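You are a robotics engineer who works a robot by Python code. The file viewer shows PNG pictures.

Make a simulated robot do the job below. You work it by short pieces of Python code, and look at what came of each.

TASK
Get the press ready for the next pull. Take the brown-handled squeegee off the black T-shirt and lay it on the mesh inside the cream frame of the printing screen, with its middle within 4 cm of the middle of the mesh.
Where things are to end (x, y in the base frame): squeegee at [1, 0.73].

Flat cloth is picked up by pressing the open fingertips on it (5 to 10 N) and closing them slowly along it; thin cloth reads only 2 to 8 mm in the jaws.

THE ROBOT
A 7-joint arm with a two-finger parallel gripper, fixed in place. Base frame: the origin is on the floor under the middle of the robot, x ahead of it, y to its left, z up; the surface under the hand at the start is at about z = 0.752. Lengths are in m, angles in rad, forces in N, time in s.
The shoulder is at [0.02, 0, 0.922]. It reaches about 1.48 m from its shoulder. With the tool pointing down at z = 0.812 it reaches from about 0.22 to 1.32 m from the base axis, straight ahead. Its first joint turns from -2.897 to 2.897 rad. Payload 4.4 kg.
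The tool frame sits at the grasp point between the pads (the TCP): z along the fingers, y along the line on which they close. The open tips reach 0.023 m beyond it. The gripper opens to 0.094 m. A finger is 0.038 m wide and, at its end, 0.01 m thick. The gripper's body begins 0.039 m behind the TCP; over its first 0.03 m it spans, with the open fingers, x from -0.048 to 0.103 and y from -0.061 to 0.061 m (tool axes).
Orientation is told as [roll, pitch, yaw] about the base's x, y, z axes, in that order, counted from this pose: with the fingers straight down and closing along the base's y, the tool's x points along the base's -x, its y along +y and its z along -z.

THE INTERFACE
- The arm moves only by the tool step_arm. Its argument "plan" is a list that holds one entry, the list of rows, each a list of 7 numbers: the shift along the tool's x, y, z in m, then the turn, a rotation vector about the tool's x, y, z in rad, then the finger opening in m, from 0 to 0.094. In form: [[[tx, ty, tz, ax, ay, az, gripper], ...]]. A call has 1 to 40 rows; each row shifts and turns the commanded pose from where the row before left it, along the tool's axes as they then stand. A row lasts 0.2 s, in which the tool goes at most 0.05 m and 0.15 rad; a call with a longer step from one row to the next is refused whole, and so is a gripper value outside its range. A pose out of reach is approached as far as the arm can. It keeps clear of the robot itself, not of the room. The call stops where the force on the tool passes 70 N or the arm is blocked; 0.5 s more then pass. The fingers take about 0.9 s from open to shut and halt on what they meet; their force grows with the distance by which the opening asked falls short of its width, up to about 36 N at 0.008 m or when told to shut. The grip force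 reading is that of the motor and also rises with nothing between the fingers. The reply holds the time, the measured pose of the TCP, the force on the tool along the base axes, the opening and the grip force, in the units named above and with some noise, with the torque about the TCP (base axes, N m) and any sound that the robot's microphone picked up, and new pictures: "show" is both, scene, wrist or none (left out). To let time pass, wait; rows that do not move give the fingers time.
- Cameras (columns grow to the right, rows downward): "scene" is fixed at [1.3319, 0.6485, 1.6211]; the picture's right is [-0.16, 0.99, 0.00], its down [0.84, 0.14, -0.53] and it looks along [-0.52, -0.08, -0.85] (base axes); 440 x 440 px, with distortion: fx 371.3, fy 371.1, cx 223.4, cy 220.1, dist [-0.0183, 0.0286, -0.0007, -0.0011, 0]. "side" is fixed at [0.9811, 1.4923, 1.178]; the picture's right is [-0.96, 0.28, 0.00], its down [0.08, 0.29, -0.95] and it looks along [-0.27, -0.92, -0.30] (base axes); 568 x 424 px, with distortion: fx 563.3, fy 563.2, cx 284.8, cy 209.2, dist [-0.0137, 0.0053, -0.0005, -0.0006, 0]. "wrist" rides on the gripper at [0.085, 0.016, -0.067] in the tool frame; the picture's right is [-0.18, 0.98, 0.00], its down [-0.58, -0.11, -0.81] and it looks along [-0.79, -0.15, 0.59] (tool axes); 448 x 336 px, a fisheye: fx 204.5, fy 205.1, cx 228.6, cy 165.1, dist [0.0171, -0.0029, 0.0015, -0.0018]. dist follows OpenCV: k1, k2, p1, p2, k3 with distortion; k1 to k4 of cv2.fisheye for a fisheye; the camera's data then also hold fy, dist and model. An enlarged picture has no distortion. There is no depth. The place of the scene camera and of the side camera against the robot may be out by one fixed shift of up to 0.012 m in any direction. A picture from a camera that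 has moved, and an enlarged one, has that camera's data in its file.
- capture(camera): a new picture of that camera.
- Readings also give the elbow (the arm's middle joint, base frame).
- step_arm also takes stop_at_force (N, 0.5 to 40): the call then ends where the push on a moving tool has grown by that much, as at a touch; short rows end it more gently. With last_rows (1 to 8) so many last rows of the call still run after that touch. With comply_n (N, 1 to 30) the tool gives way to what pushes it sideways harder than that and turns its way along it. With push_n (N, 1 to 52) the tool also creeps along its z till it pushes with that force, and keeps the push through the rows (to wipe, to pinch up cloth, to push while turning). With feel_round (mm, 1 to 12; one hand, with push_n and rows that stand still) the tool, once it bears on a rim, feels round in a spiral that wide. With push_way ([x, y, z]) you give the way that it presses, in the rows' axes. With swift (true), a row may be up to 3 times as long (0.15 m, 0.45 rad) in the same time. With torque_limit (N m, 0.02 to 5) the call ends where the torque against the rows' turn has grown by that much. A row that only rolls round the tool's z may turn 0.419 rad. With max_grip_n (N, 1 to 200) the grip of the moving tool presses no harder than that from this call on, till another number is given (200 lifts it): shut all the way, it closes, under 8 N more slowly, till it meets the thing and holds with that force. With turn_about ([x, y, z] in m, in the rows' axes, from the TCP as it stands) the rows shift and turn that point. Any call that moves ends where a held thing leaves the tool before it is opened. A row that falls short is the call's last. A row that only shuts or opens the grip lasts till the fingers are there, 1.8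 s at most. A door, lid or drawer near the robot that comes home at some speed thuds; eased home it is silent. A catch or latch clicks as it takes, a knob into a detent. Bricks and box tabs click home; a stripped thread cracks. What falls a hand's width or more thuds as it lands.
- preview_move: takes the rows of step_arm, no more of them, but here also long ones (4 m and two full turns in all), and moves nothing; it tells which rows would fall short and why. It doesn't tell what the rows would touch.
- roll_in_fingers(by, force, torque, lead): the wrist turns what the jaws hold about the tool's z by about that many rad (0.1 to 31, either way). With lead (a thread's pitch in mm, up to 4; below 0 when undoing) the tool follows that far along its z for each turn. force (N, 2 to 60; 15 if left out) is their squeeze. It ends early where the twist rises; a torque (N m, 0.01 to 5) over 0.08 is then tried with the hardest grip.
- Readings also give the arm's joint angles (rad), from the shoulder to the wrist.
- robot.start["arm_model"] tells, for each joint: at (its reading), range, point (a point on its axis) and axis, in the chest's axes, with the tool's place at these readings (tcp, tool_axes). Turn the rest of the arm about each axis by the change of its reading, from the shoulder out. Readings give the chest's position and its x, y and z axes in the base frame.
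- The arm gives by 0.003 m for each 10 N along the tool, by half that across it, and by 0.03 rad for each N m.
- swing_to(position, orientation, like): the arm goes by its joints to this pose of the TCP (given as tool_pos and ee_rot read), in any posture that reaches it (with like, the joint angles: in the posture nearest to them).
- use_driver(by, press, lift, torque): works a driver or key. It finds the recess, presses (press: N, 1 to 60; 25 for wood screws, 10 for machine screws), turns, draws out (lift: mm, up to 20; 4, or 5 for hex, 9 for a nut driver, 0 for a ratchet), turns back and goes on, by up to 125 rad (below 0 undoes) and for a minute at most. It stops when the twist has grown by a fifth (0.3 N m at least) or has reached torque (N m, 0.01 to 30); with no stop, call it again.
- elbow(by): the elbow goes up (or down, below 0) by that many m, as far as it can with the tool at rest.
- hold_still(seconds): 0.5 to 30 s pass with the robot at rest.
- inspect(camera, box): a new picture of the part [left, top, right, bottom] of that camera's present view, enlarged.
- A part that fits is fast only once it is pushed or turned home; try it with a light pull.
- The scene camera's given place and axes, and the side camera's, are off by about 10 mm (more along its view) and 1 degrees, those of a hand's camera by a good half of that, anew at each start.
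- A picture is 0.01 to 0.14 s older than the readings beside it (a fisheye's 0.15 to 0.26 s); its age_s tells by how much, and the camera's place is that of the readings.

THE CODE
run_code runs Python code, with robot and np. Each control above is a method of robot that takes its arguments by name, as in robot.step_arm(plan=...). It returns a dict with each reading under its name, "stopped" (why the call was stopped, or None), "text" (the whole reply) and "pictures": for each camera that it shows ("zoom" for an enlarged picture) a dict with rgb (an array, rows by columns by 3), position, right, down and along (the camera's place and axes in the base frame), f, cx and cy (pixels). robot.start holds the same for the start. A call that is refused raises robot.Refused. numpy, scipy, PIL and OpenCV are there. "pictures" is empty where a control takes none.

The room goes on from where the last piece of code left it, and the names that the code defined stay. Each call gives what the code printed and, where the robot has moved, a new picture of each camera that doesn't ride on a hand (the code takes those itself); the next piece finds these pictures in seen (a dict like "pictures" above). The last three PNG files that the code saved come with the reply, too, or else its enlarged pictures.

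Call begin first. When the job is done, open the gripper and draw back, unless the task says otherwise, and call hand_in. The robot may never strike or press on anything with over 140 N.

Request:
begin()

```text
The code runs in /workdir/runs/start0.
time: 0.0
tool_pos: [0.4694, 0.7444, 1.0527]
ee_rot: [0.001, 0.001, 0.003]
force: [-0.1, -0.3, -0.9]
wrist_torque: [0.01, -0.01, -0.01]
finger_gap: 0.0938
gripper_force: 0.0
joint angles: [-1.026, 0.278, 0.267, 1.571, 0.0, 1.026, 1.026]
elbow: [0.1795, 0.2642, 1.51]
chest position: [0.0012, 0.0001, 0.923]
chest axes: [[1.0, 0.0004, 0.0], [-0.0004, 1.0, 0.0], [0.0, 0.0, 1.0]]
at 0 s; pictures: scene, side
```

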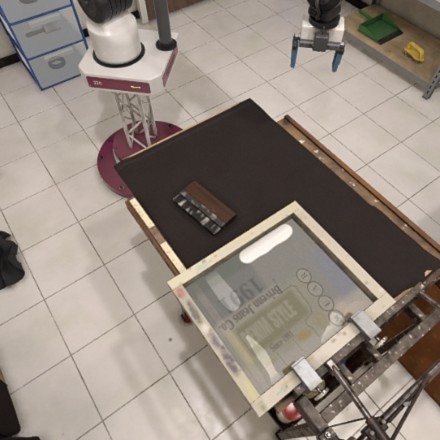

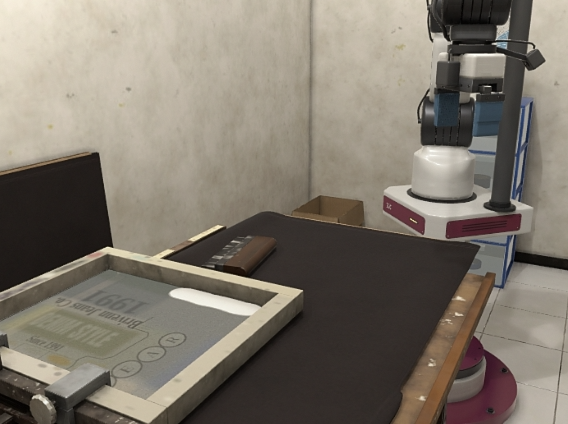

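```python
import numpy as np, cv2
from PIL import Image
print(robot.start.keys())
for k,v in robot.start['pictures'].items():
    print(k,{a:b for a,b in v.items() if a!='rgb'})
print(robot.start['arm_model'])
z1=robot.inspect(camera='scene',box=[160,165,250,255])
z2=robot.inspect(camera='side',box=[185,215,295,295])
w=robot.capture(camera='wrist')
for n,r in (('z1',z1),('z2',z2),('w',w)):
    for k,v in r['pictures'].items():
        print(n,k,v['rgb'].shape,{a:b for a,b in v.items() if a!='rgb'})
        Image.fromarray(v['rgb']).save(n+'.png')
```

```text
dict_keys(['stopped', 'text', 'time', 'tool_pos', 'ee_rot', 'force', 'wrist_torque', 'finger_gap', 'gripper_force', 'joint angles', 'elbow', 'chest position', 'chest axes', 'pictures', 'arm_model'])
scene {'position': array([1.3319, 0.6485, 1.6211]), 'right': array([-0.1597,  0.9872,  0.    ]), 'down': array([ 0.8366,  0.1354, -0.5309]), 'along': array([-0.5241, -0.0848, -0.8474]), 'f': 371.3, 'cx': 223.4, 'cy': 220.1, 'fy': 371.1, 'dist': array([-0.0183,  0.0286, -0.0007, -0.0011,  0.    ]), 'model': 'radial', 'age_s': 0.118}
wrist {'position': array([0.3831, 0.7589, 1.1192]), 'right': array([0.1829, 0.9831, 0.0015]), 'down': array([ 0.5796, -0.109 ,  0.8075]), 'along': array([ 0.7941, -0.1469, -0.5899]), 'f': 204.5, 'cx': 228.6, 'cy': 165.1, 'fy': 205.1, 'dist': array([ 0.0171, -0.0029,  0.0015, -0.0018]), 'model': 'fisheye', 'age_s': 0.19}
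side {'position': array([0.9811, 1.4923, 1.178 ]), 'right': array([-0.9587,  0.2843,  0.    ]), 'down': array([ 0.0847,  0.2857, -0.9546]), 'along': array([-0.2714, -0.9152, -0.298 ]), 'f': 563.3, 'cx': 284.8, 'cy': 209.2, 'fy': 563.2, 'dist': array([-0.0137,  0.0053, -0.0005, -0.0006,  0.    ]), 'model': 'radial', 'age_s': 0.112}
{'at': [-1.02678, 0.27698, 0.26756, 1.57045, -0.00017, 1.02556, 1.02625], 'range': [[-2.86234, 2.86234], [-1.46608, 2.05949], [-0.45379, 1.65806], [0.03491, 2.56563], [-2.86234, 2.86234], [-2.00713, 2.00713], [-3.00197, 3.00197]], 'point': [[0.02, 0.0, -0.2219], [0.02, 0.0, 0.0], [0.0678, 0.0791, 0.3251], [0.1801, 0.2647, 0.5889], [0.2816, 0.4325, 0.5274], [0.4695, 0.7432, 0.3078], [0.4696, 0.7432, 0.2378]], 'axis': [[0.0, 0.0, -1.0], [-0.8556, 0.5176, 0.0], [-0.8556, 0.5176, 0.0], [-0.8556, 0.5176, 0.0], [0.4428, 0.7321, -0.5177], [-0.8557, 0.5175, -0.0002], [0.0007, 0.0009, -1.0]], 'slides': [False, False, False, False, False, False, False], 'tcp': [0.4697, 0.7433, 0.1308], 'tool_axes': [[-1.0, -0.0006, -0.0007], [-0.0006, 1.0, 0.0009], [0.0007, 0.0009, -1.0]]}
z1 zoom (440, 440, 3) {'position': array([1.3319, 0.6485, 1.6211]), 'right': array([-0.1597,  0.9872,  0.    ]), 'down': array([ 0.8366,  0.1354, -0.5309]), 'along': array([-0.5241, -0.0848, -0.8474]), 'f': 1813.7, 'cx': 309.8, 'cy': 269.2, 'age_s': 0.118}
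z2 zoom (421, 568, 3) {'position': array([0.9811, 1.4923, 1.178 ]), 'right': array([-0.9587,  0.2843,  0.    ]), 'down': array([ 0.0847,  0.2857, -0.9546]), 'along': array([-0.2714, -0.9152, -0.298 ]), 'f': 2907.0, 'cx': 515.2, 'cy': -25.9, 'age_s': 0.112}
w wrist (336, 448, 3) {'position': array([0.3831, 0.7589, 1.1192]), 'right': array([0.1829, 0.9831, 0.0015]), 'down': array([ 0.5796, -0.109 ,  0.8075]), 'along': array([ 0.7941, -0.1469, -0.5899]), 'f': 204.5, 'cx': 228.6, 'cy': 165.1, 'fy': 205.1, 'dist': array([ 0.0171, -0.0029,  0.0015, -0.0018]), 'model': 'fisheye', 'age_s': 0.19}
at 0 s; pictures: z1.png, z2.png, w.png
```

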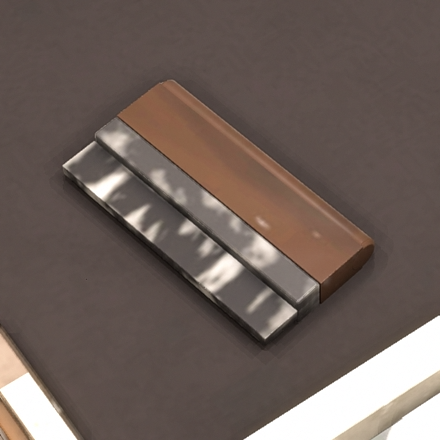

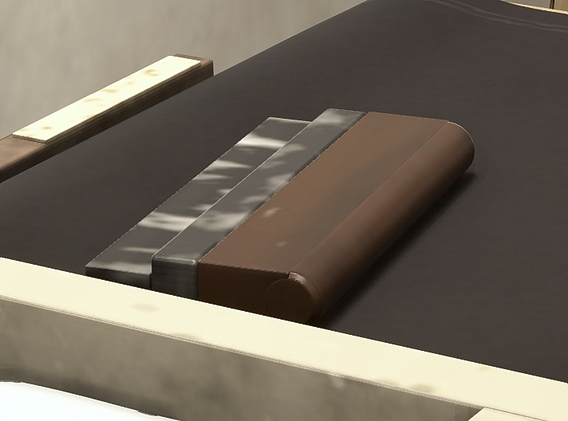

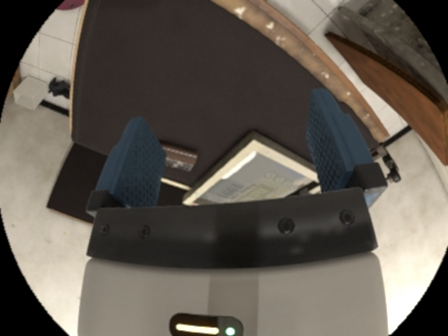

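```python
def ray(c,u,v):
    m=c.get('model')
    if m=='fisheye':
        K=np.array([[c['f'],0,c['cx']],[0,c['fy'],c['cy']],[0,0,1]])
        x,y=cv2.fisheye.undistortPoints(np.array([[[u,v]]],float),K,np.array(c['dist'],float))[0,0]
    elif m=='radial':
        K=np.array([[c['f'],0,c['cx']],[0,c['fy'],c['cy']],[0,0,1]])
        x,y=cv2.undistortPoints(np.array([[[u,v]]],float),K,np.array(c['dist'],float))[0,0]
    else:
        x=(u-c['cx'])/c['f'];y=(v-c['cy'])/c['f']
    d=c['right']*x+c['down']*y+c['along']
    return np.array(c['position']),d/np.linalg.norm(d)
def onz(c,u,v,z):
    p,d=ray(c,u,v); return p+d*(z-p[2])/d[2]
def tri(*rs):
    A=np.zeros((3,3));b=np.zeros(3)
    for p,d in rs:
        M=np.eye(3)-np.outer(d,d);A+=M;b+=M@p
    x=np.linalg.solve(A,b)
    return x,[np.linalg.norm(np.cross(x-p,d)) for p,d in rs]
np.set_printoptions(precision=4,suppress=True)
Z1=z1['pictures']['zoom'];Z2=z2['pictures']['zoom']
pairs={'blade far top':((63,167),(268,118)),'blade near top':((265,340),(86,267)),'clamp far':((95,135),(328,109)),'clamp near':((297,305),(152,258)),'wood far':((118,117),(367,112)),'wood near':((320,285),(198,263)),'handle far':((163,81),(448,121)),'handle near':((366,245),(291,273))}
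for k,(a,b) in pairs.items():
    print(k,tri(ray(Z1,*a),ray(Z2,*b)), onz(Z1,*a,0.775), onz(Z2,*b,0.775))
S=robot.start['pictures']['scene'];D=robot.start['pictures']['side']
for a,b in [((296,201),(303,291)),((168,283),(108,247))]:
    print(tri(ray(S,*a),ray(D,*b)))
z3=robot.inspect(camera='scene',box=[160,190,400,430])
Image.fromarray(z3['pictures']['zoom']['rgb']).save('z3.png')
z4=robot.inspect(camera='side',box=[0,200,320,424])
Image.fromarray(z4['pictures']['zoom']['rgb']).save('z4.png')
```

```text
blade far top (array([0.7644, 0.4142, 0.776 ]), [np.float64(0.00046201056294023523), np.float64(0.00046201056294018915)]) [0.7632 0.4138 0.775 ] [0.7644 0.4123 0.775 ]
blade near top (array([0.8577, 0.5474, 0.7768]), [np.float64(7.27608824483238e-05), np.float64(7.276088244821563e-05)]) [0.8568 0.5472 0.775 ] [0.8571 0.5431 0.775 ]
clamp far (array([0.7433, 0.4287, 0.7824]), [np.float64(7.869664125390038e-06), np.float64(7.86966412538962e-06)]) [0.7382 0.4268 0.775 ] [0.7389 0.4089 0.775 ]
clamp near (array([0.8368, 0.5614, 0.7832]), [np.float64(0.0003567537381634993), np.float64(0.00035675373816372856)]) [0.8324 0.5606 0.775 ] [0.8334 0.5417 0.775 ]
wood far (array([0.7298, 0.4393, 0.7836]), [np.float64(0.00020606866534528403), np.float64(0.00020606866534510863)]) [0.7234 0.4371 0.775 ] [0.7246 0.4168 0.775 ]
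wood near (array([0.8226, 0.5717, 0.7837]), [np.float64(0.00041801127860496986), np.float64(0.00041801127860481845)]) [0.8178 0.571  0.775 ] [0.8186 0.5508 0.775 ]
handle far (array([0.7017, 0.4599, 0.7846]), [np.float64(0.0008933905835785183), np.float64(0.0008933905835784261)]) [0.6933 0.4576 0.775 ] [0.696  0.4362 0.775 ]
handle near (array([0.7943, 0.5928, 0.7853]), [np.float64(0.0002610713806602997), np.float64(0.00026107138066014797)]) [0.788  0.5921 0.775 ] [0.7891 0.5689 0.775 ]
(array([0.7329, 0.7499, 0.8023]), [np.float64(0.001161149977063615), np.float64(0.0011611499770637869)])
(array([1.0181, 0.4654, 0.8005]), [np.float64(9.376555720419628e-05), np.float64(9.376555720441379e-05)])
at 0 s; pictures: z3.png, z4.png
```

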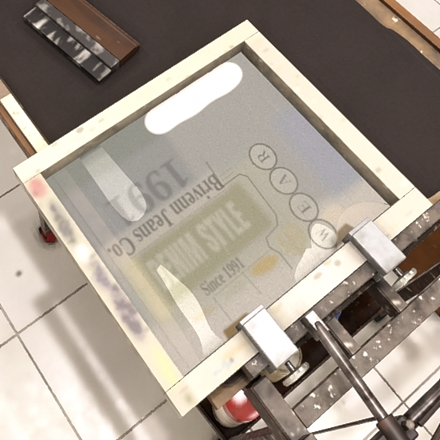

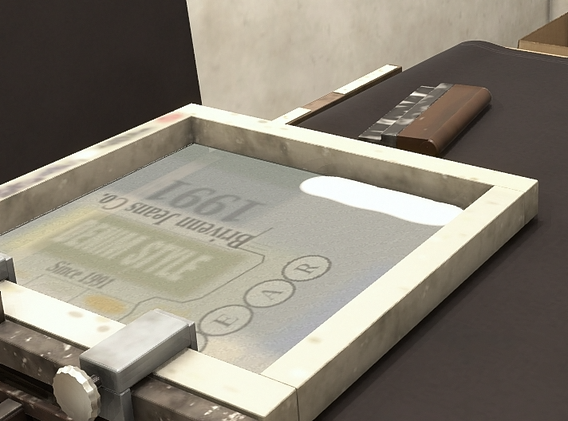

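```python
from scipy.spatial.transform import Rotation as Rot
R0=np.diag([-1.,1,-1])
def Rof(rpy): return Rot.from_euler('xyz',rpy).as_matrix()@R0
last=robot.start
def rows_to(p0,Ra,p1,Rb,g,step=0.03,astep=0.1):
    rv=Rot.from_matrix(Ra.T@Rb).as_rotvec()
    n=int(max(1,np.ceil(np.linalg.norm(p1-p0)/step),np.ceil(np.linalg.norm(rv)/astep)))
    rows=[];R=Ra.copy()
    for i in range(n):
        t=R.T@((p1-p0)/n)
        rows.append([*map(float,t),*map(float,rv/n),float(g)])
        R=R@Rot.from_rotvec(rv/n).as_matrix()
    return rows
def rep(r):
    print({k:(np.round(r[k],4).tolist() if k!='stopped' else r[k]) for k in ('stopped','time','tool_pos','ee_rot','force','wrist_torque','finger_gap','gripper_force') if k in r})
def go(p,rpy,g,step=0.03,astep=0.1,hold=0,**kw):
    global last
    rows=rows_to(np.array(last['tool_pos']),Rof(last['ee_rot']),np.array(p,float),Rof(rpy),g,step,astep)
    rows+=[[0,0,0,0,0,0,float(g)]]*hold
    last=robot.step_arm(plan=[rows],**kw); rep(last); return last
for n,(u,v) in {'a':(247,19),'b':(13,177),'c':(183,416),'d':(430,199)}.items():
    print(n,onz(z3['pictures']['zoom'],u,v,0.801))
yaw=np.radians(55)
go([0.775,0.505,0.93],[0,0,yaw],0.094,hold=2)
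w1=robot.capture(camera='wrist')['pictures']['wrist']
Image.fromarray(w1['rgb']).resize((896,672),Image.LANCZOS).save('w1.png')
```

```text
a [0.732  0.7476 0.801 ]
b [1.0283 0.4656 0.801 ]
c [1.2636 0.7102 0.801 ]
d [0.973  0.9914 0.801 ]
{'stopped': None, 'time': 3.4, 'tool_pos': [0.7747, 0.5033, 0.9289], 'ee_rot': [-0.002, -0.001, 0.959], 'force': [-0.5, -0.5, 0.9], 'wrist_torque': [-0.01, 0.02, 0.03], 'finger_gap': 0.0938, 'gripper_force': 0.2}
at 3 s; pictures: scene, side, w1.png
```

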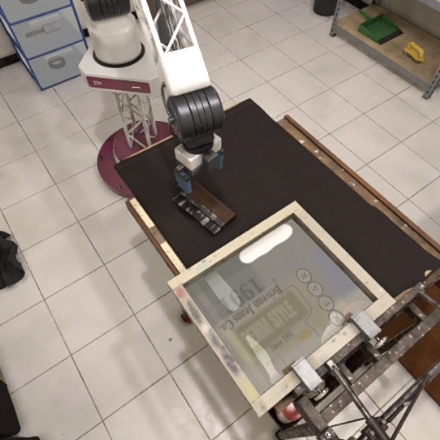

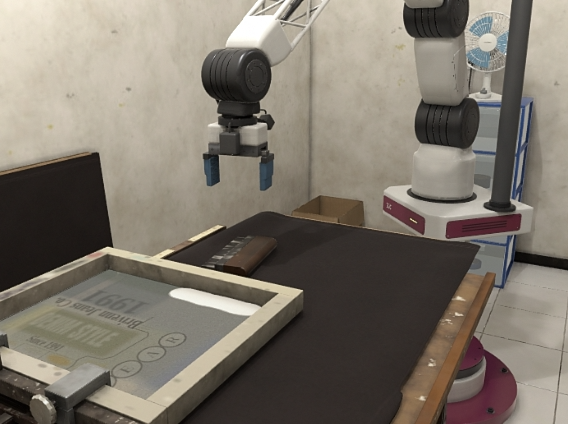

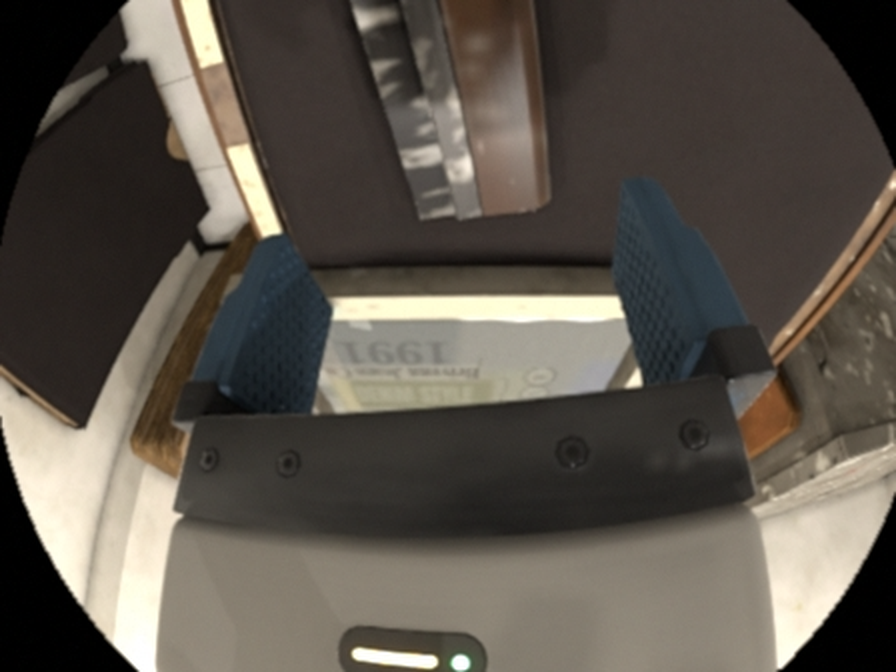

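```python
def proj(c,P):
    P=np.asarray(P,float).reshape(-1,3)-c['position']
    X=np.stack([P@c['right'],P@c['down'],P@c['along']],1)
    m=c.get('model')
    if m=='fisheye':
        r=np.hypot(X[:,0],X[:,1]);th=np.arctan2(r,X[:,2]);k=c['dist']
        td=th*(1+k[0]*th**2+k[1]*th**4+k[2]*th**6+k[3]*th**8)
        return np.stack([c['f']*td*X[:,0]/r+c['cx'],c['fy']*td*X[:,1]/r+c['cy']],1)
    x=X[:,0]/X[:,2];y=X[:,1]/X[:,2]
    if m=='radial':
        k1,k2,p1,p2,k3=c['dist'];r2=x*x+y*y;s=1+k1*r2+k2*r2*r2
        x,y=x*s+2*p1*x*y+p2*(r2+2*x*x),y*s+p1*(r2+2*y*y)+2*p2*x*y
    return np.stack([c['f']*x+c['cx'],c.get('fy',c['f'])*y+c['cy']],1)
A=np.array([np.cos(yaw),np.sin(yaw),0]);B=np.array([-np.sin(yaw),np.cos(yaw),0])
C=np.array([0.775,0.505,0])
def ortho(c,z,ha=0.11,hb=0.07,res=0.00025,C=C,gain=1.0):
    a=np.arange(-ha,ha,res);b=np.arange(-hb,hb,res)
    bb,aa=np.meshgrid(b,a)
    P=C+aa[...,None]*A+bb[...,None]*B+np.array([0,0,z])
    uv=proj(c,P).reshape(*aa.shape,2).astype(np.float32)
    im=cv2.remap(c['rgb'],uv[...,0],uv[...,1],cv2.INTER_CUBIC)
    im=np.clip(im*gain,0,255).astype(np.uint8)
    for t in np.arange(-0.06,0.061,0.01):
        x=int(round((t+hb)/res));cv2.line(im,(x,0),(x,12),(0,255,0),1);cv2.putText(im,str(int(round(t*1000))),(x-12,26),0,0.35,(0,255,0))
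    for t in np.arange(-0.1,0.101,0.02):
        y=int(round((t+ha)/res));cv2.line(im,(0,y),(12,y),(0,255,0),1);cv2.putText(im,str(int(round(t*1000))),(14,y+4),0,0.35,(0,255,0))
    return im
go(C-0.07*A+[0,0,0.87],[0,0,yaw],0.094,hold=3)
w2=robot.capture(camera='wrist')['pictures']['wrist']
go(C+[0,0,0.835],[0,0,yaw],0.094,hold=3)
w3=robot.capture(camera='wrist')['pictures']['wrist']
Image.fromarray(np.hstack([ortho(w,0.778,gain=1.4) for w in (w1,w2,w3)])).save('o.png')
Image.fromarray(w2['rgb']).resize((896,672),Image.LANCZOS).save('w2.png')
Image.fromarray(w3['rgb']).resize((896,672),Image.LANCZOS).save('w3.png')
```

```text
{'stopped': None, 'time': 4.8, 'tool_pos': [0.7339, 0.4492, 0.8709], 'ee_rot': [0.002, 0.003, 0.96], 'force': [-0.3, 1.0, 0.9], 'wrist_torque': [0.0, -0.01, -0.01], 'finger_gap': 0.0938, 'gripper_force': 0.0}
{'stopped': None, 'time': 6.1, 'tool_pos': [0.7741, 0.5036, 0.8364], 'ee_rot': [-0.004, 0.0, 0.958], 'force': [-0.4, 0.4, -0.5], 'wrist_torque': [0.0, -0.02, 0.01], 'finger_gap': 0.0938, 'gripper_force': 0.0}
at 6 s; pictures: scene, side, o.png, w2.png, w3.png
```

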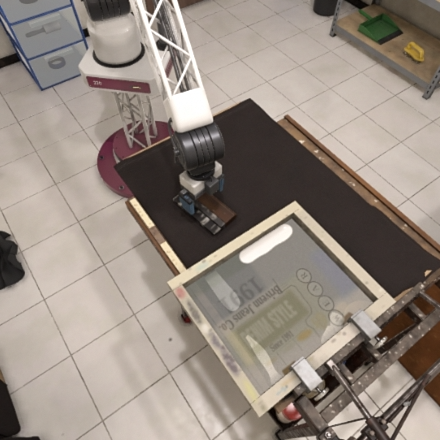

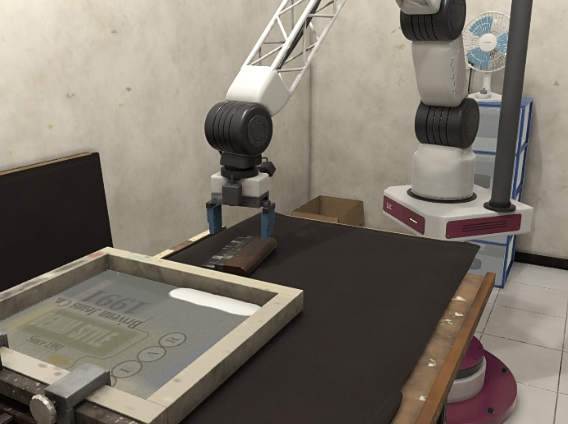

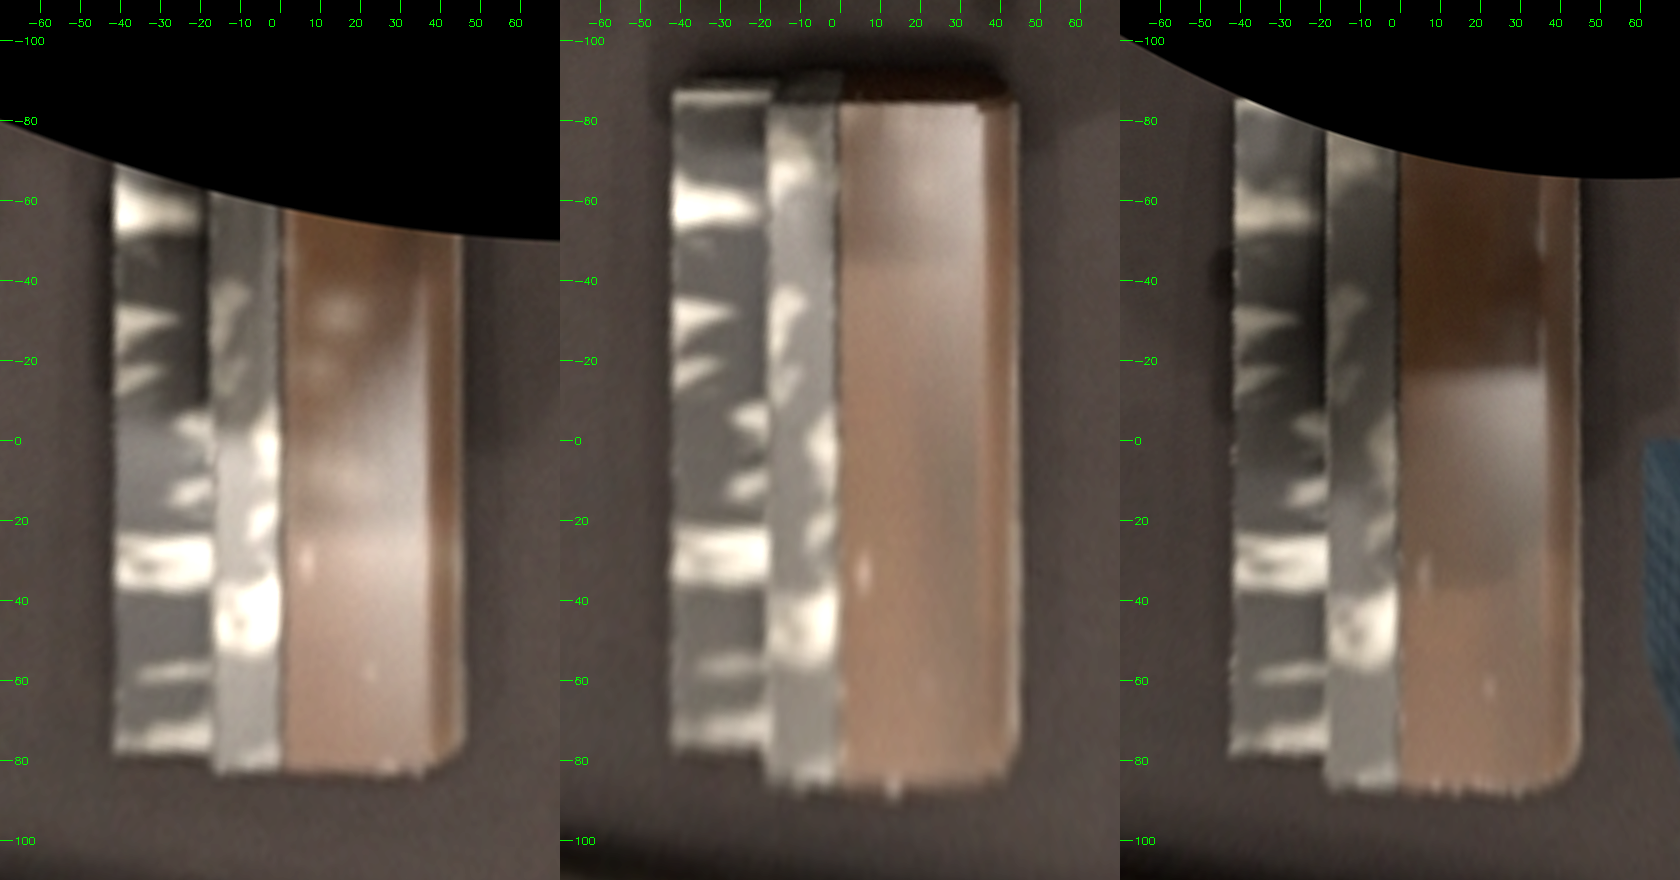

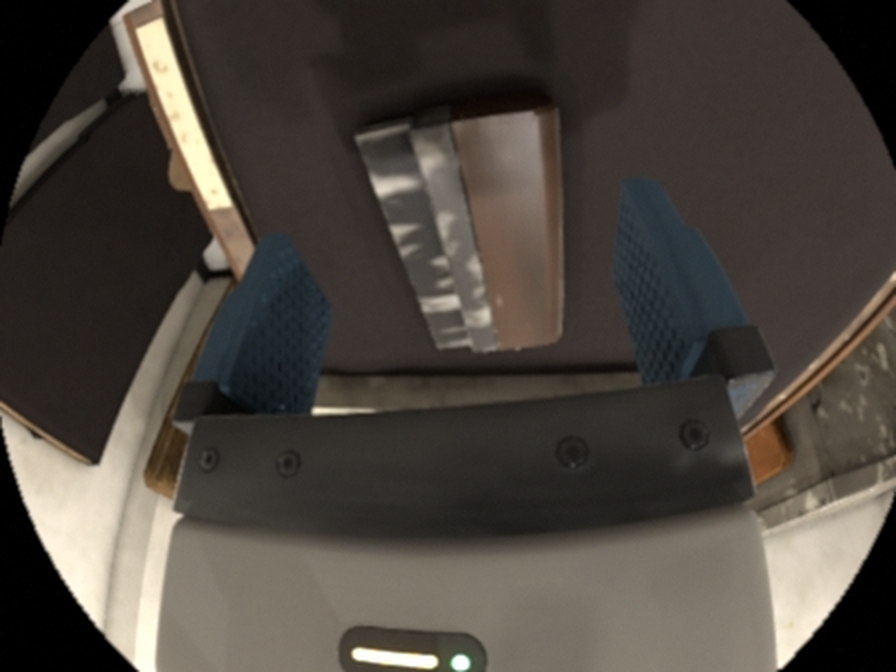

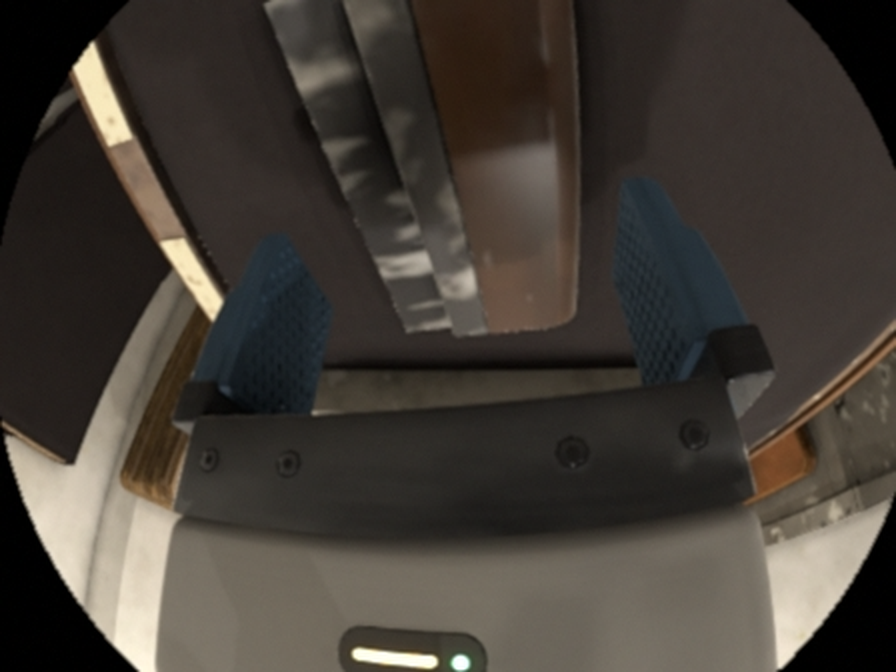

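```python
p=np.array(last['tool_pos']);R=Rof(last['ee_rot'])
print('cam in tool',R.T@(w3['position']-p), R.T@w3['right'],R.T@w3['down'],R.T@w3['along'])
im=cv2.resize(np.clip(w3['rgb']*1.7,0,255).astype(np.uint8),None,fx=3,fy=3,interpolation=cv2.INTER_CUBIC)
def poly(im,c,pts,col,s=3):
    pts=np.array(pts);Q=[]
    for a,b in zip(pts[:-1],pts[1:]): Q+=list(np.linspace(a,b,10))
    uv=(proj(c,Q)+0.5)*s-0.5
    cv2.polylines(im,[np.round(uv).astype(np.int32)],False,col,1,cv2.LINE_AA)
for s in (-1,1):
    pts=[p+R@np.array(q) for q in [(0.019,s*0.047,-0.03),(0.019,s*0.047,0.023),(-0.019,s*0.047,0.023),(-0.019,s*0.047,-0.03)]]
    poly(im,w3,pts,(255,255,0))
    pts=[p+R@np.array(q) for q in [(0.019,s*0.047,0.023),(0.019,s*0.057,0.023),(0.019,s*0.057,-0.03)]]
    poly(im,w3,pts,(255,0,0))
Image.fromarray(im).save('f.png')
z5=robot.inspect(camera='side',box=[190,180,300,290])['pictures']['zoom']
Image.fromarray(z5['rgb']).save('z5.png')
z6=robot.inspect(camera='scene',box=[160,155,250,245])['pictures']['zoom']
Image.fromarray(z6['rgb']).save('z6.png')
```

```text
cam in tool [ 0.085   0.0163 -0.0671] [-0.1846  0.9828 -0.0002] [-0.5809 -0.1093 -0.8067] [-0.7928 -0.1488  0.5911]
at 6 s; pictures: f.png, z5.png, z6.png
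```

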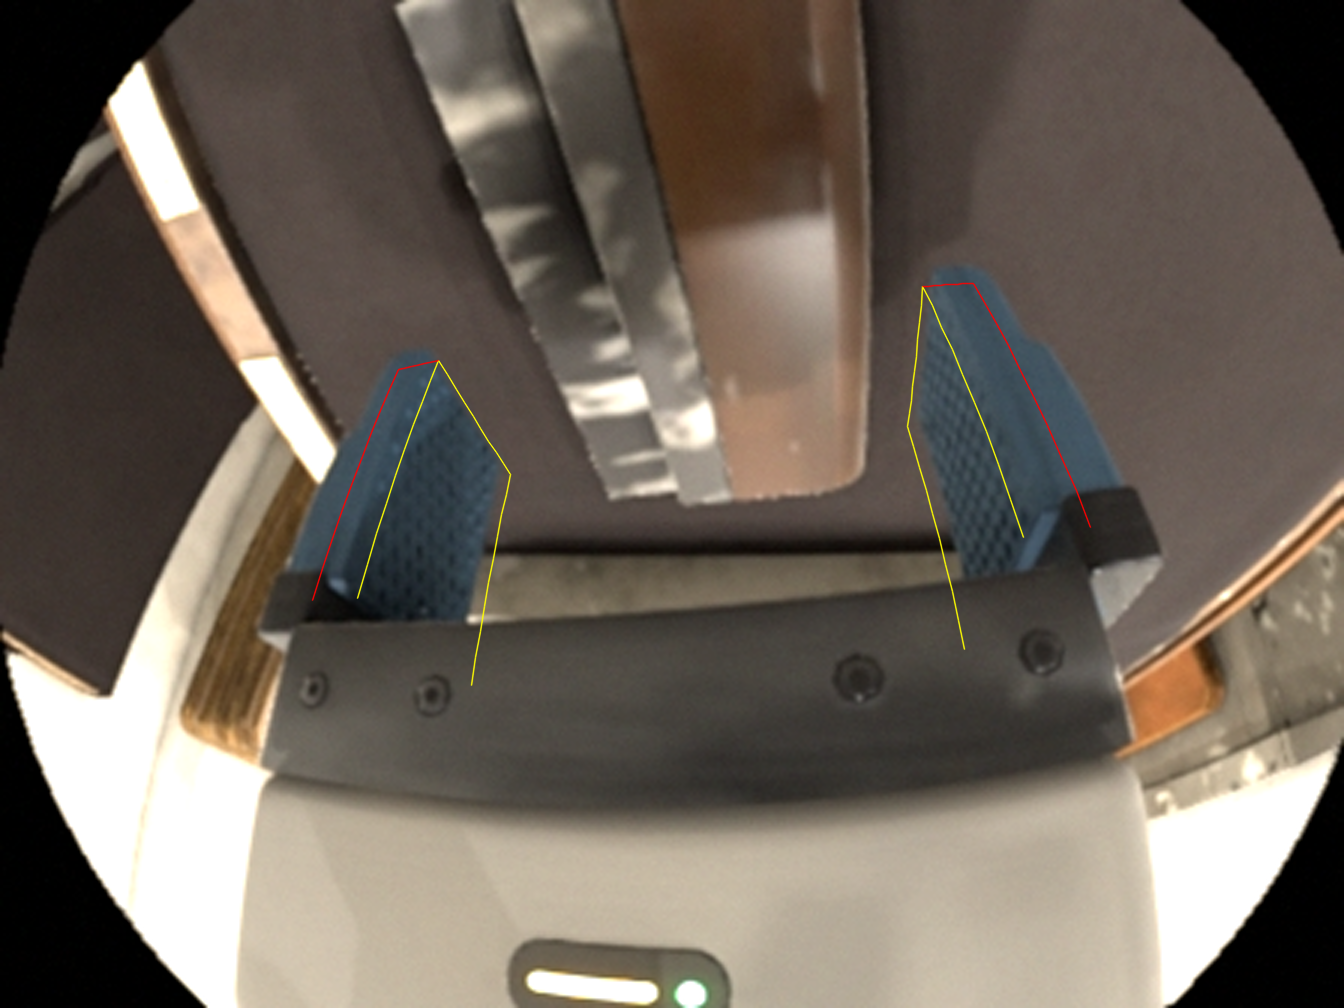

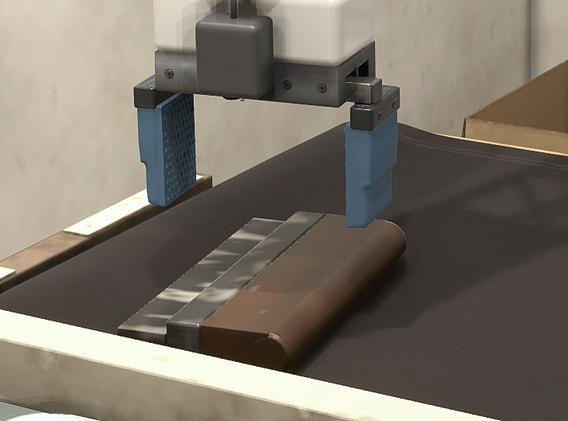

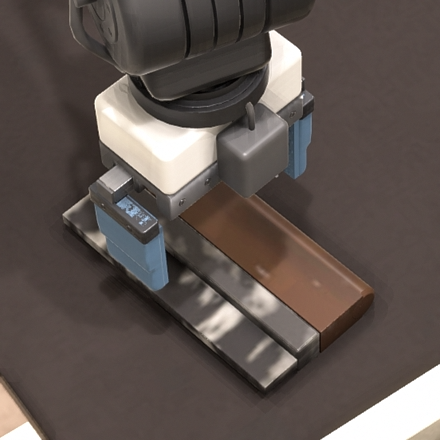

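```python
G=C+0.002*B-0.004*A
go(G+[0,0,0.812],[0,0,yaw],0.094,step=0.01,hold=3,stop_at_force=4)
w4=robot.capture(camera='wrist')['pictures']['wrist']
p=np.array(last['tool_pos']);print('a,b',(p-C)@A,(p-C)@B)
Image.fromarray(np.hstack([ortho(w4,0.778,gain=1.6),ortho(w4,0.789,gain=1.6)])).save('o.png')
Image.fromarray(cv2.resize(np.clip(w4['rgb']*1.5,0,255).astype(np.uint8),None,fx=2.5,fy=2.5,interpolation=cv2.INTER_CUBIC)).save('w4.png')
z5=robot.inspect(camera='side',box=[190,190,300,290])['pictures']['zoom']
Image.fromarray(z5['rgb']).save('z5.png')
```

```text
{'stopped': None, 'time': 7.8, 'tool_pos': [0.7719, 0.5035, 0.8124], 'ee_rot': [-0.004, 0.0, 0.958], 'force': [-1.1, -0.4, -0.7], 'wrist_torque': [0.0, 0.04, 0.02], 'finger_gap': 0.0938, 'gripper_force': 0.0}
a,b -0.0030068150191217727 0.0016790066827692659
at 8 s; pictures: scene, side, o.png, w4.png, z5.png
```

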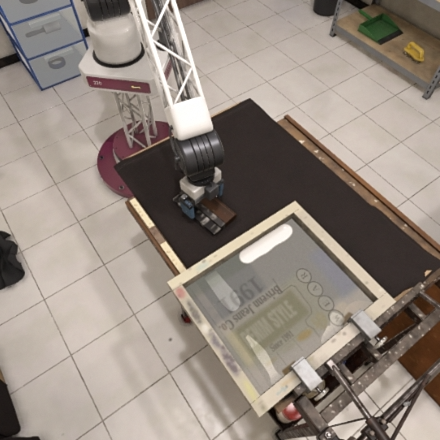

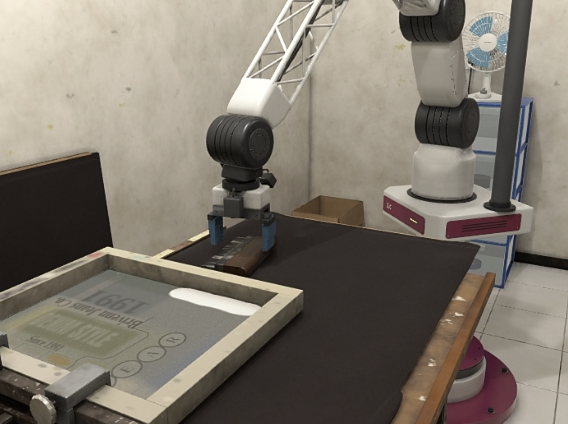

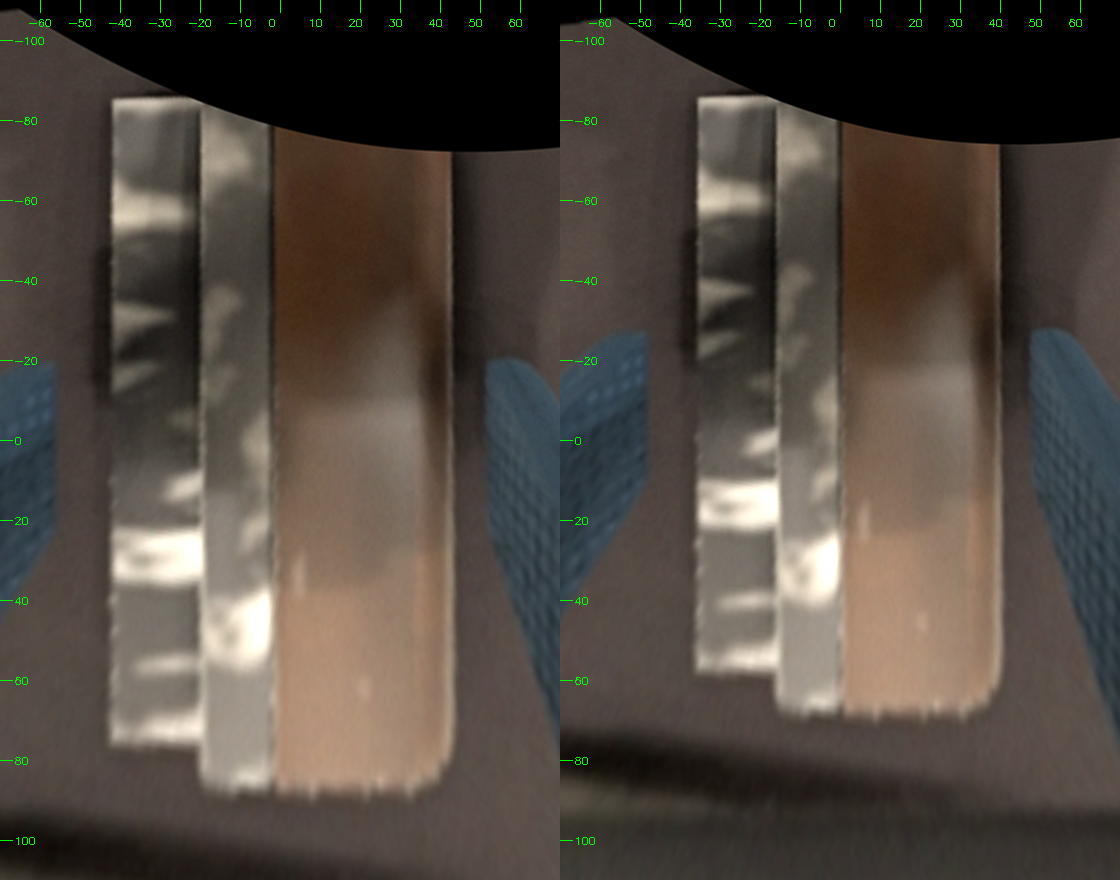

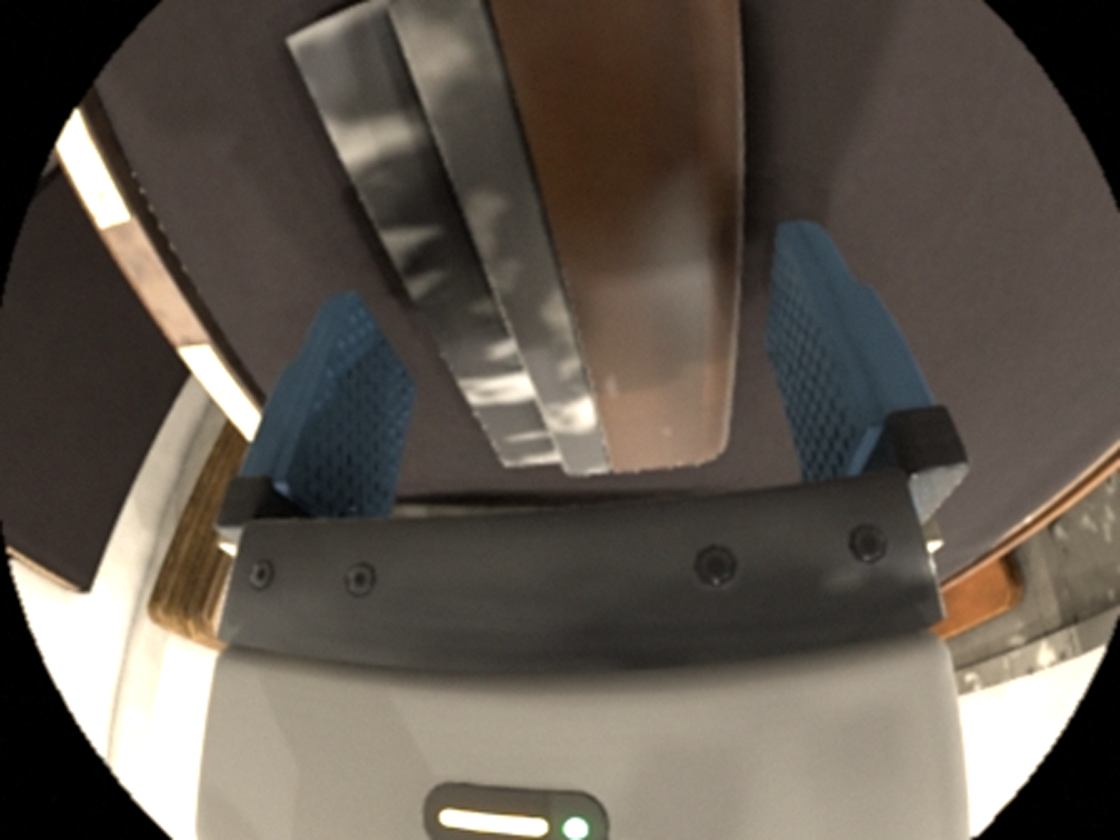

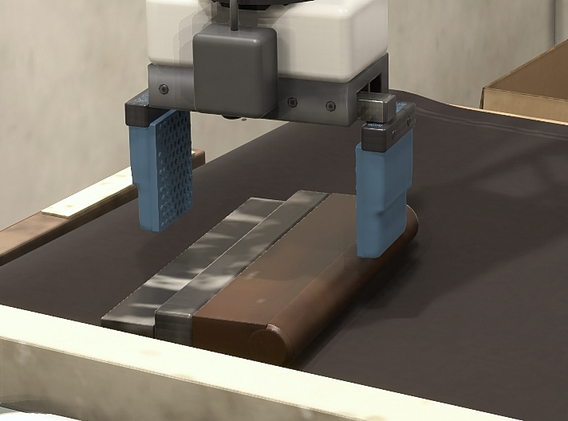

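```python
rows=[[0,0.0005,0.003,0,0,0,0.094]]+[[0,0,0.003,0,0,0,0.094]]*12
last=robot.step_arm(plan=[rows],stop_at_force=3);rep(last);print(last['text'])
w5=robot.capture(camera='wrist')['pictures']['wrist']
Image.fromarray(cv2.resize(np.clip(w5['rgb']*1.5,0,255).astype(np.uint8),None,fx=2.5,fy=2.5,interpolation=cv2.INTER_CUBIC)).save('w5.png')
z5=robot.inspect(camera='side',box=[190,200,300,290])['pictures']['zoom']
Image.fromarray(z5['rgb']).save('z5.png')
z6=robot.inspect(camera='scene',box=[160,160,250,250])['pictures']['zoom']
Image.fromarray(z6['rgb']).save('z6.png')
```

```text
{'stopped': "stopped in row 12: the force on the tool changed by as much as was asked; the commanded pose now lies on the row's line, as far along as the tool got", 'time': 10.7, 'tool_pos': [0.7728, 0.504, 0.7841], 'ee_rot': [-0.004, 0.0, 0.958], 'force': [-0.2, 0.4, 0.5], 'wrist_torque': [0.08, 0.02, 0.03], 'finger_gap': 0.0938, 'gripper_force': 0.2}
time: 10.7
tool_pos: [0.7728, 0.504, 0.7841]
ee_rot: [-0.004, 0.0, 0.958]
force: [-0.2, 0.4, 0.5]
wrist_torque: [0.08, 0.02, 0.03]
finger_gap: 0.0938
gripper_force: 0.2
joint angles: [-0.59, 0.485, 0.414, 1.513, -0.003, 0.726, -0.367]
elbow: [0.3964, 0.2539, 1.3936]
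joints allow a turn about the tool's z of: [3.316, -2.618]
chest position: [0.0012, 0.0001, 0.923]
chest axes: [[1.0, 0.0, 0.0], [0.0, 1.0, 0.0], [0.0, 0.0, 1.0]]
stopped in row 12: the force on the tool changed by as much as was asked; the commanded pose now lies on the row's line, as far along as the tool got
at 11 s; pictures: scene, side, w5.png, z5.png, z6.png
```

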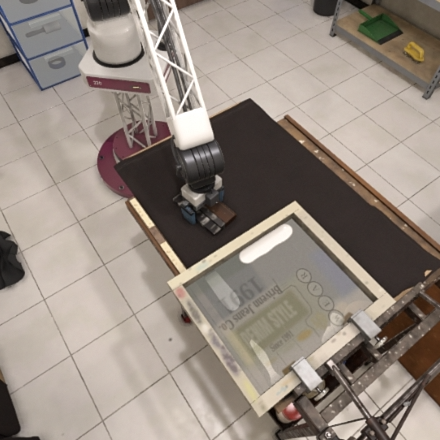

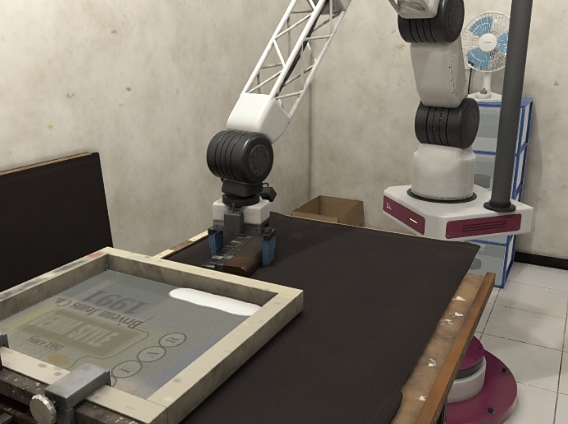

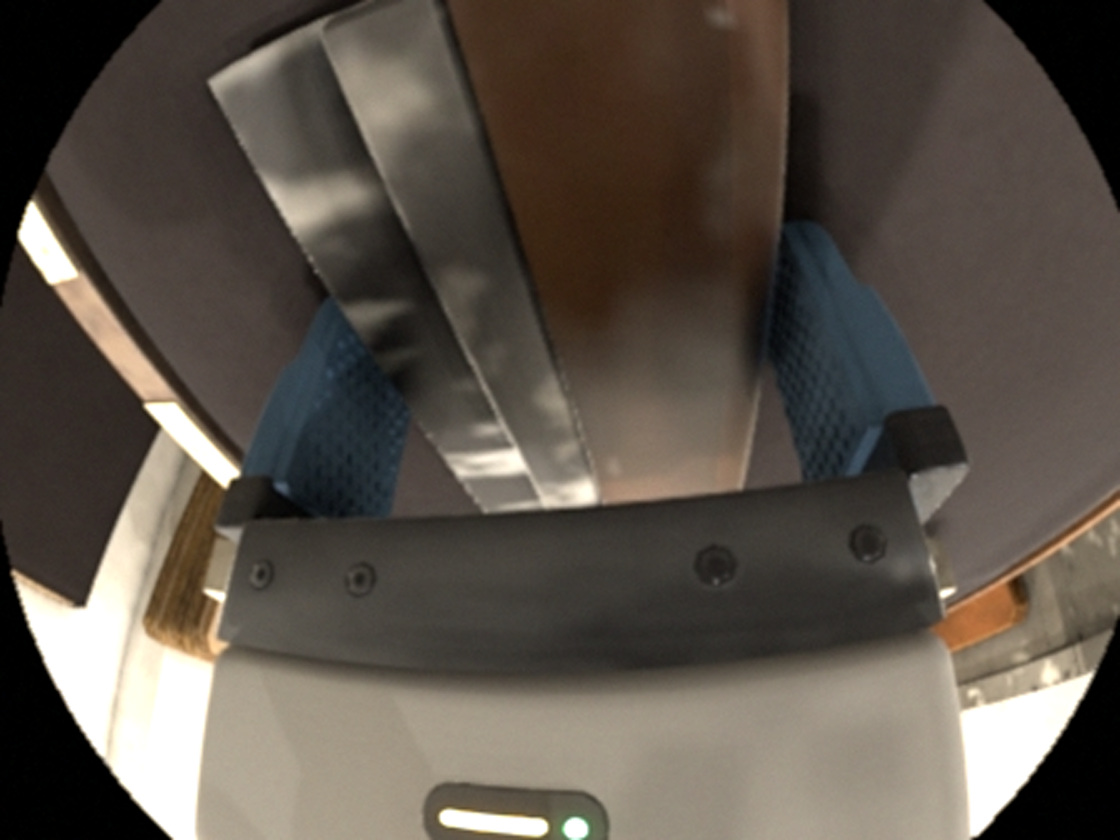

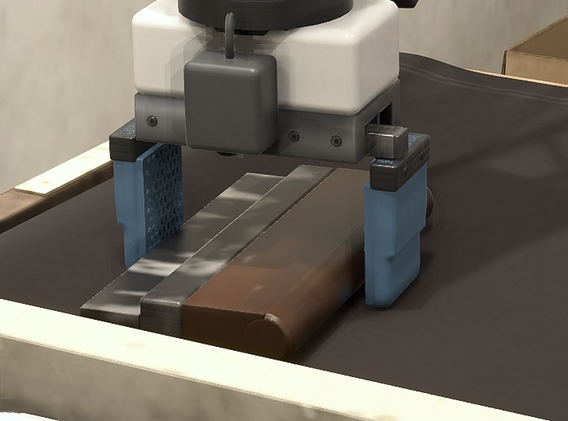

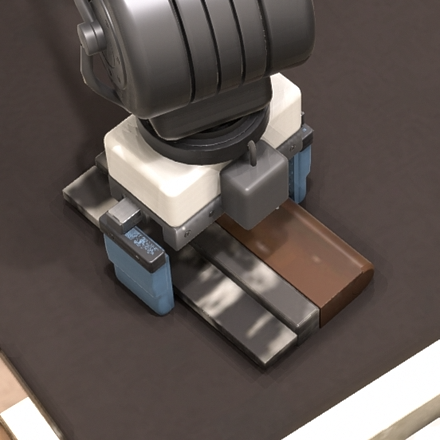

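```python
last=robot.step_arm(plan=[[[0,0,-0.002,0,0,0,0.094],[0,0,0,0,0,0,0.094]]]);rep(last)
last=robot.step_arm(plan=[[[0,0,0,0,0,0,0.0]]*4],max_grip_n=25);rep(last)
zg=last['tool_pos'][2]
if last['finger_gap']>0.075:
    last=robot.step_arm(plan=[[[0,0,-0.004,0,0,0,0.0]]*6+[[0,0,0,0,0,0,0.0]]*4]);rep(last)
w6=robot.capture(camera='wrist')['pictures']['wrist']
Image.fromarray(cv2.resize(np.clip(w6['rgb']*1.5,0,255).astype(np.uint8),None,fx=2,fy=2,interpolation=cv2.INTER_CUBIC)).save('w6.png')
z5=robot.inspect(camera='side',box=[190,190,300,290])['pictures']['zoom']
Image.fromarray(z5['rgb']).save('z5.png')
z6=robot.inspect(camera='scene',box=[160,160,250,250])['pictures']['zoom']
Image.fromarray(z6['rgb']).save('z6.png')
```

```text
{'stopped': None, 'time': 11.2, 'tool_pos': [0.7728, 0.5042, 0.7849], 'ee_rot': [-0.004, 0.0, 0.958], 'force': [-0.4, 0.2, 0.4], 'wrist_torque': [0.01, -0.02, -0.02], 'finger_gap': 0.0938, 'gripper_force': 0.0}
{'stopped': None, 'time': 13.0, 'tool_pos': [0.7729, 0.5043, 0.785], 'ee_rot': [-0.004, 0.0, 0.958], 'force': [0.3, 0.4, -0.2], 'wrist_torque': [-0.01, 0.01, -0.01], 'finger_gap': 0.0874, 'gripper_force': 19.7}
{'stopped': None, 'time': 15.1, 'tool_pos': [0.7725, 0.5014, 0.8098], 'ee_rot': [-0.004, 0.0, 0.958], 'force': [0.1, -0.7, -1.7], 'wrist_torque': [-0.02, -0.01, -0.01], 'finger_gap': 0.0874, 'gripper_force': 19.2}
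at 15 s; pictures: scene, side, w6.png, z5.png, z6.png
```

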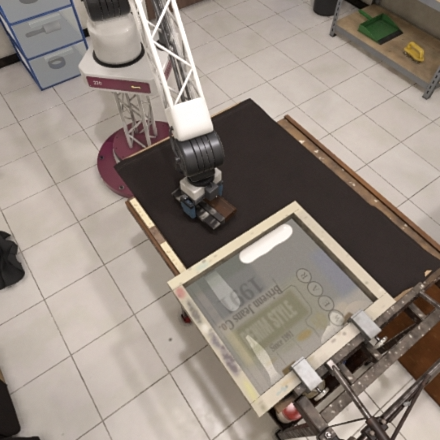

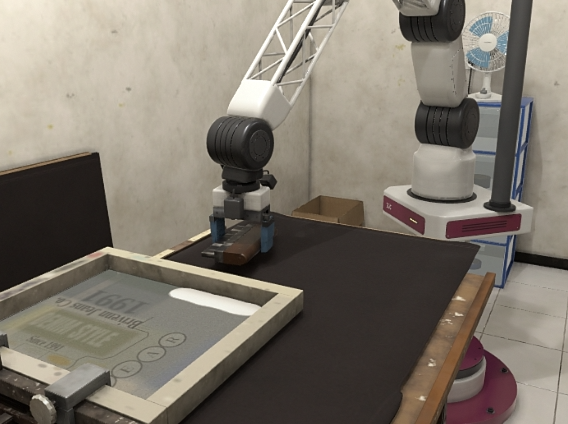

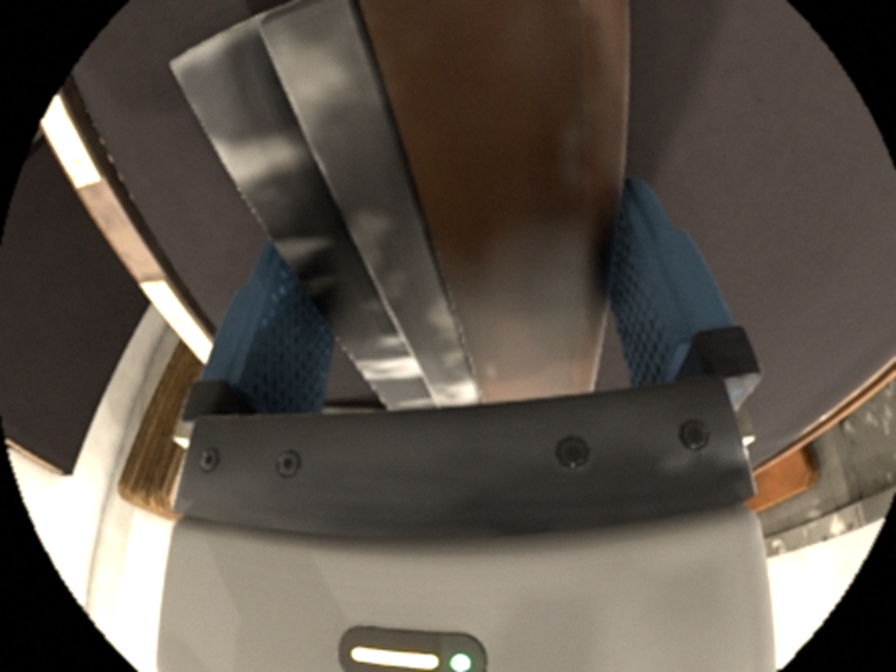

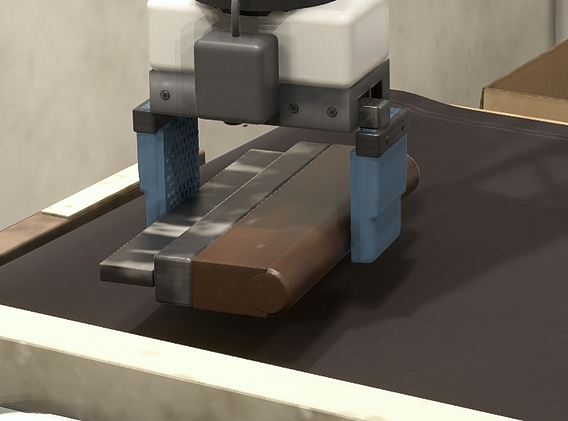

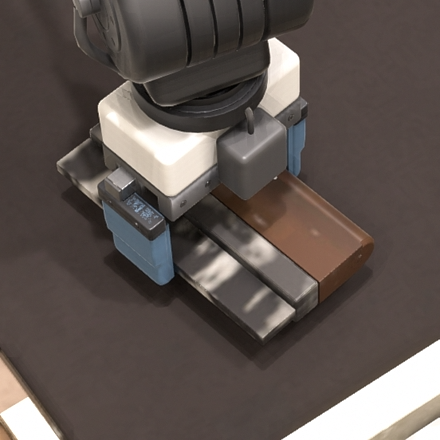

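```python
Z3=z3['pictures']['zoom']
print('ink',[onz(Z3,u,v,0.768) for u,v in ((160,133),(200,108),(240,80))])
p=np.array(last['tool_pos'])
go([p[0],p[1],0.885],[0,0,yaw],0.0,step=0.012,hold=1)
y2=np.radians(45)
rows=rows_to(np.array(last['tool_pos']),Rof(last['ee_rot']),np.array([1.0,0.73,0.885]),Rof([0,0,y2]),0.0,0.016)
pv=robot.preview_move(plan=[rows+[[0,0,0.1,0,0,0,0.0]]]);print(pv['text'])
```

```text
ink [array([0.9206, 0.6438, 0.768 ]), array([0.8728, 0.6949, 0.768 ]), array([0.818 , 0.7479, 0.768 ])]
{'stopped': None, 'time': 17.1, 'tool_pos': [0.773, 0.5034, 0.8838], 'ee_rot': [0.007, -0.002, 0.966], 'force': [-0.2, -0.2, -2.3], 'wrist_torque': [-0.02, -0.04, 0.02], 'finger_gap': 0.0874, 'gripper_force': 19.7}
every row is in reach
at 17 s; pictures: scene, side
```

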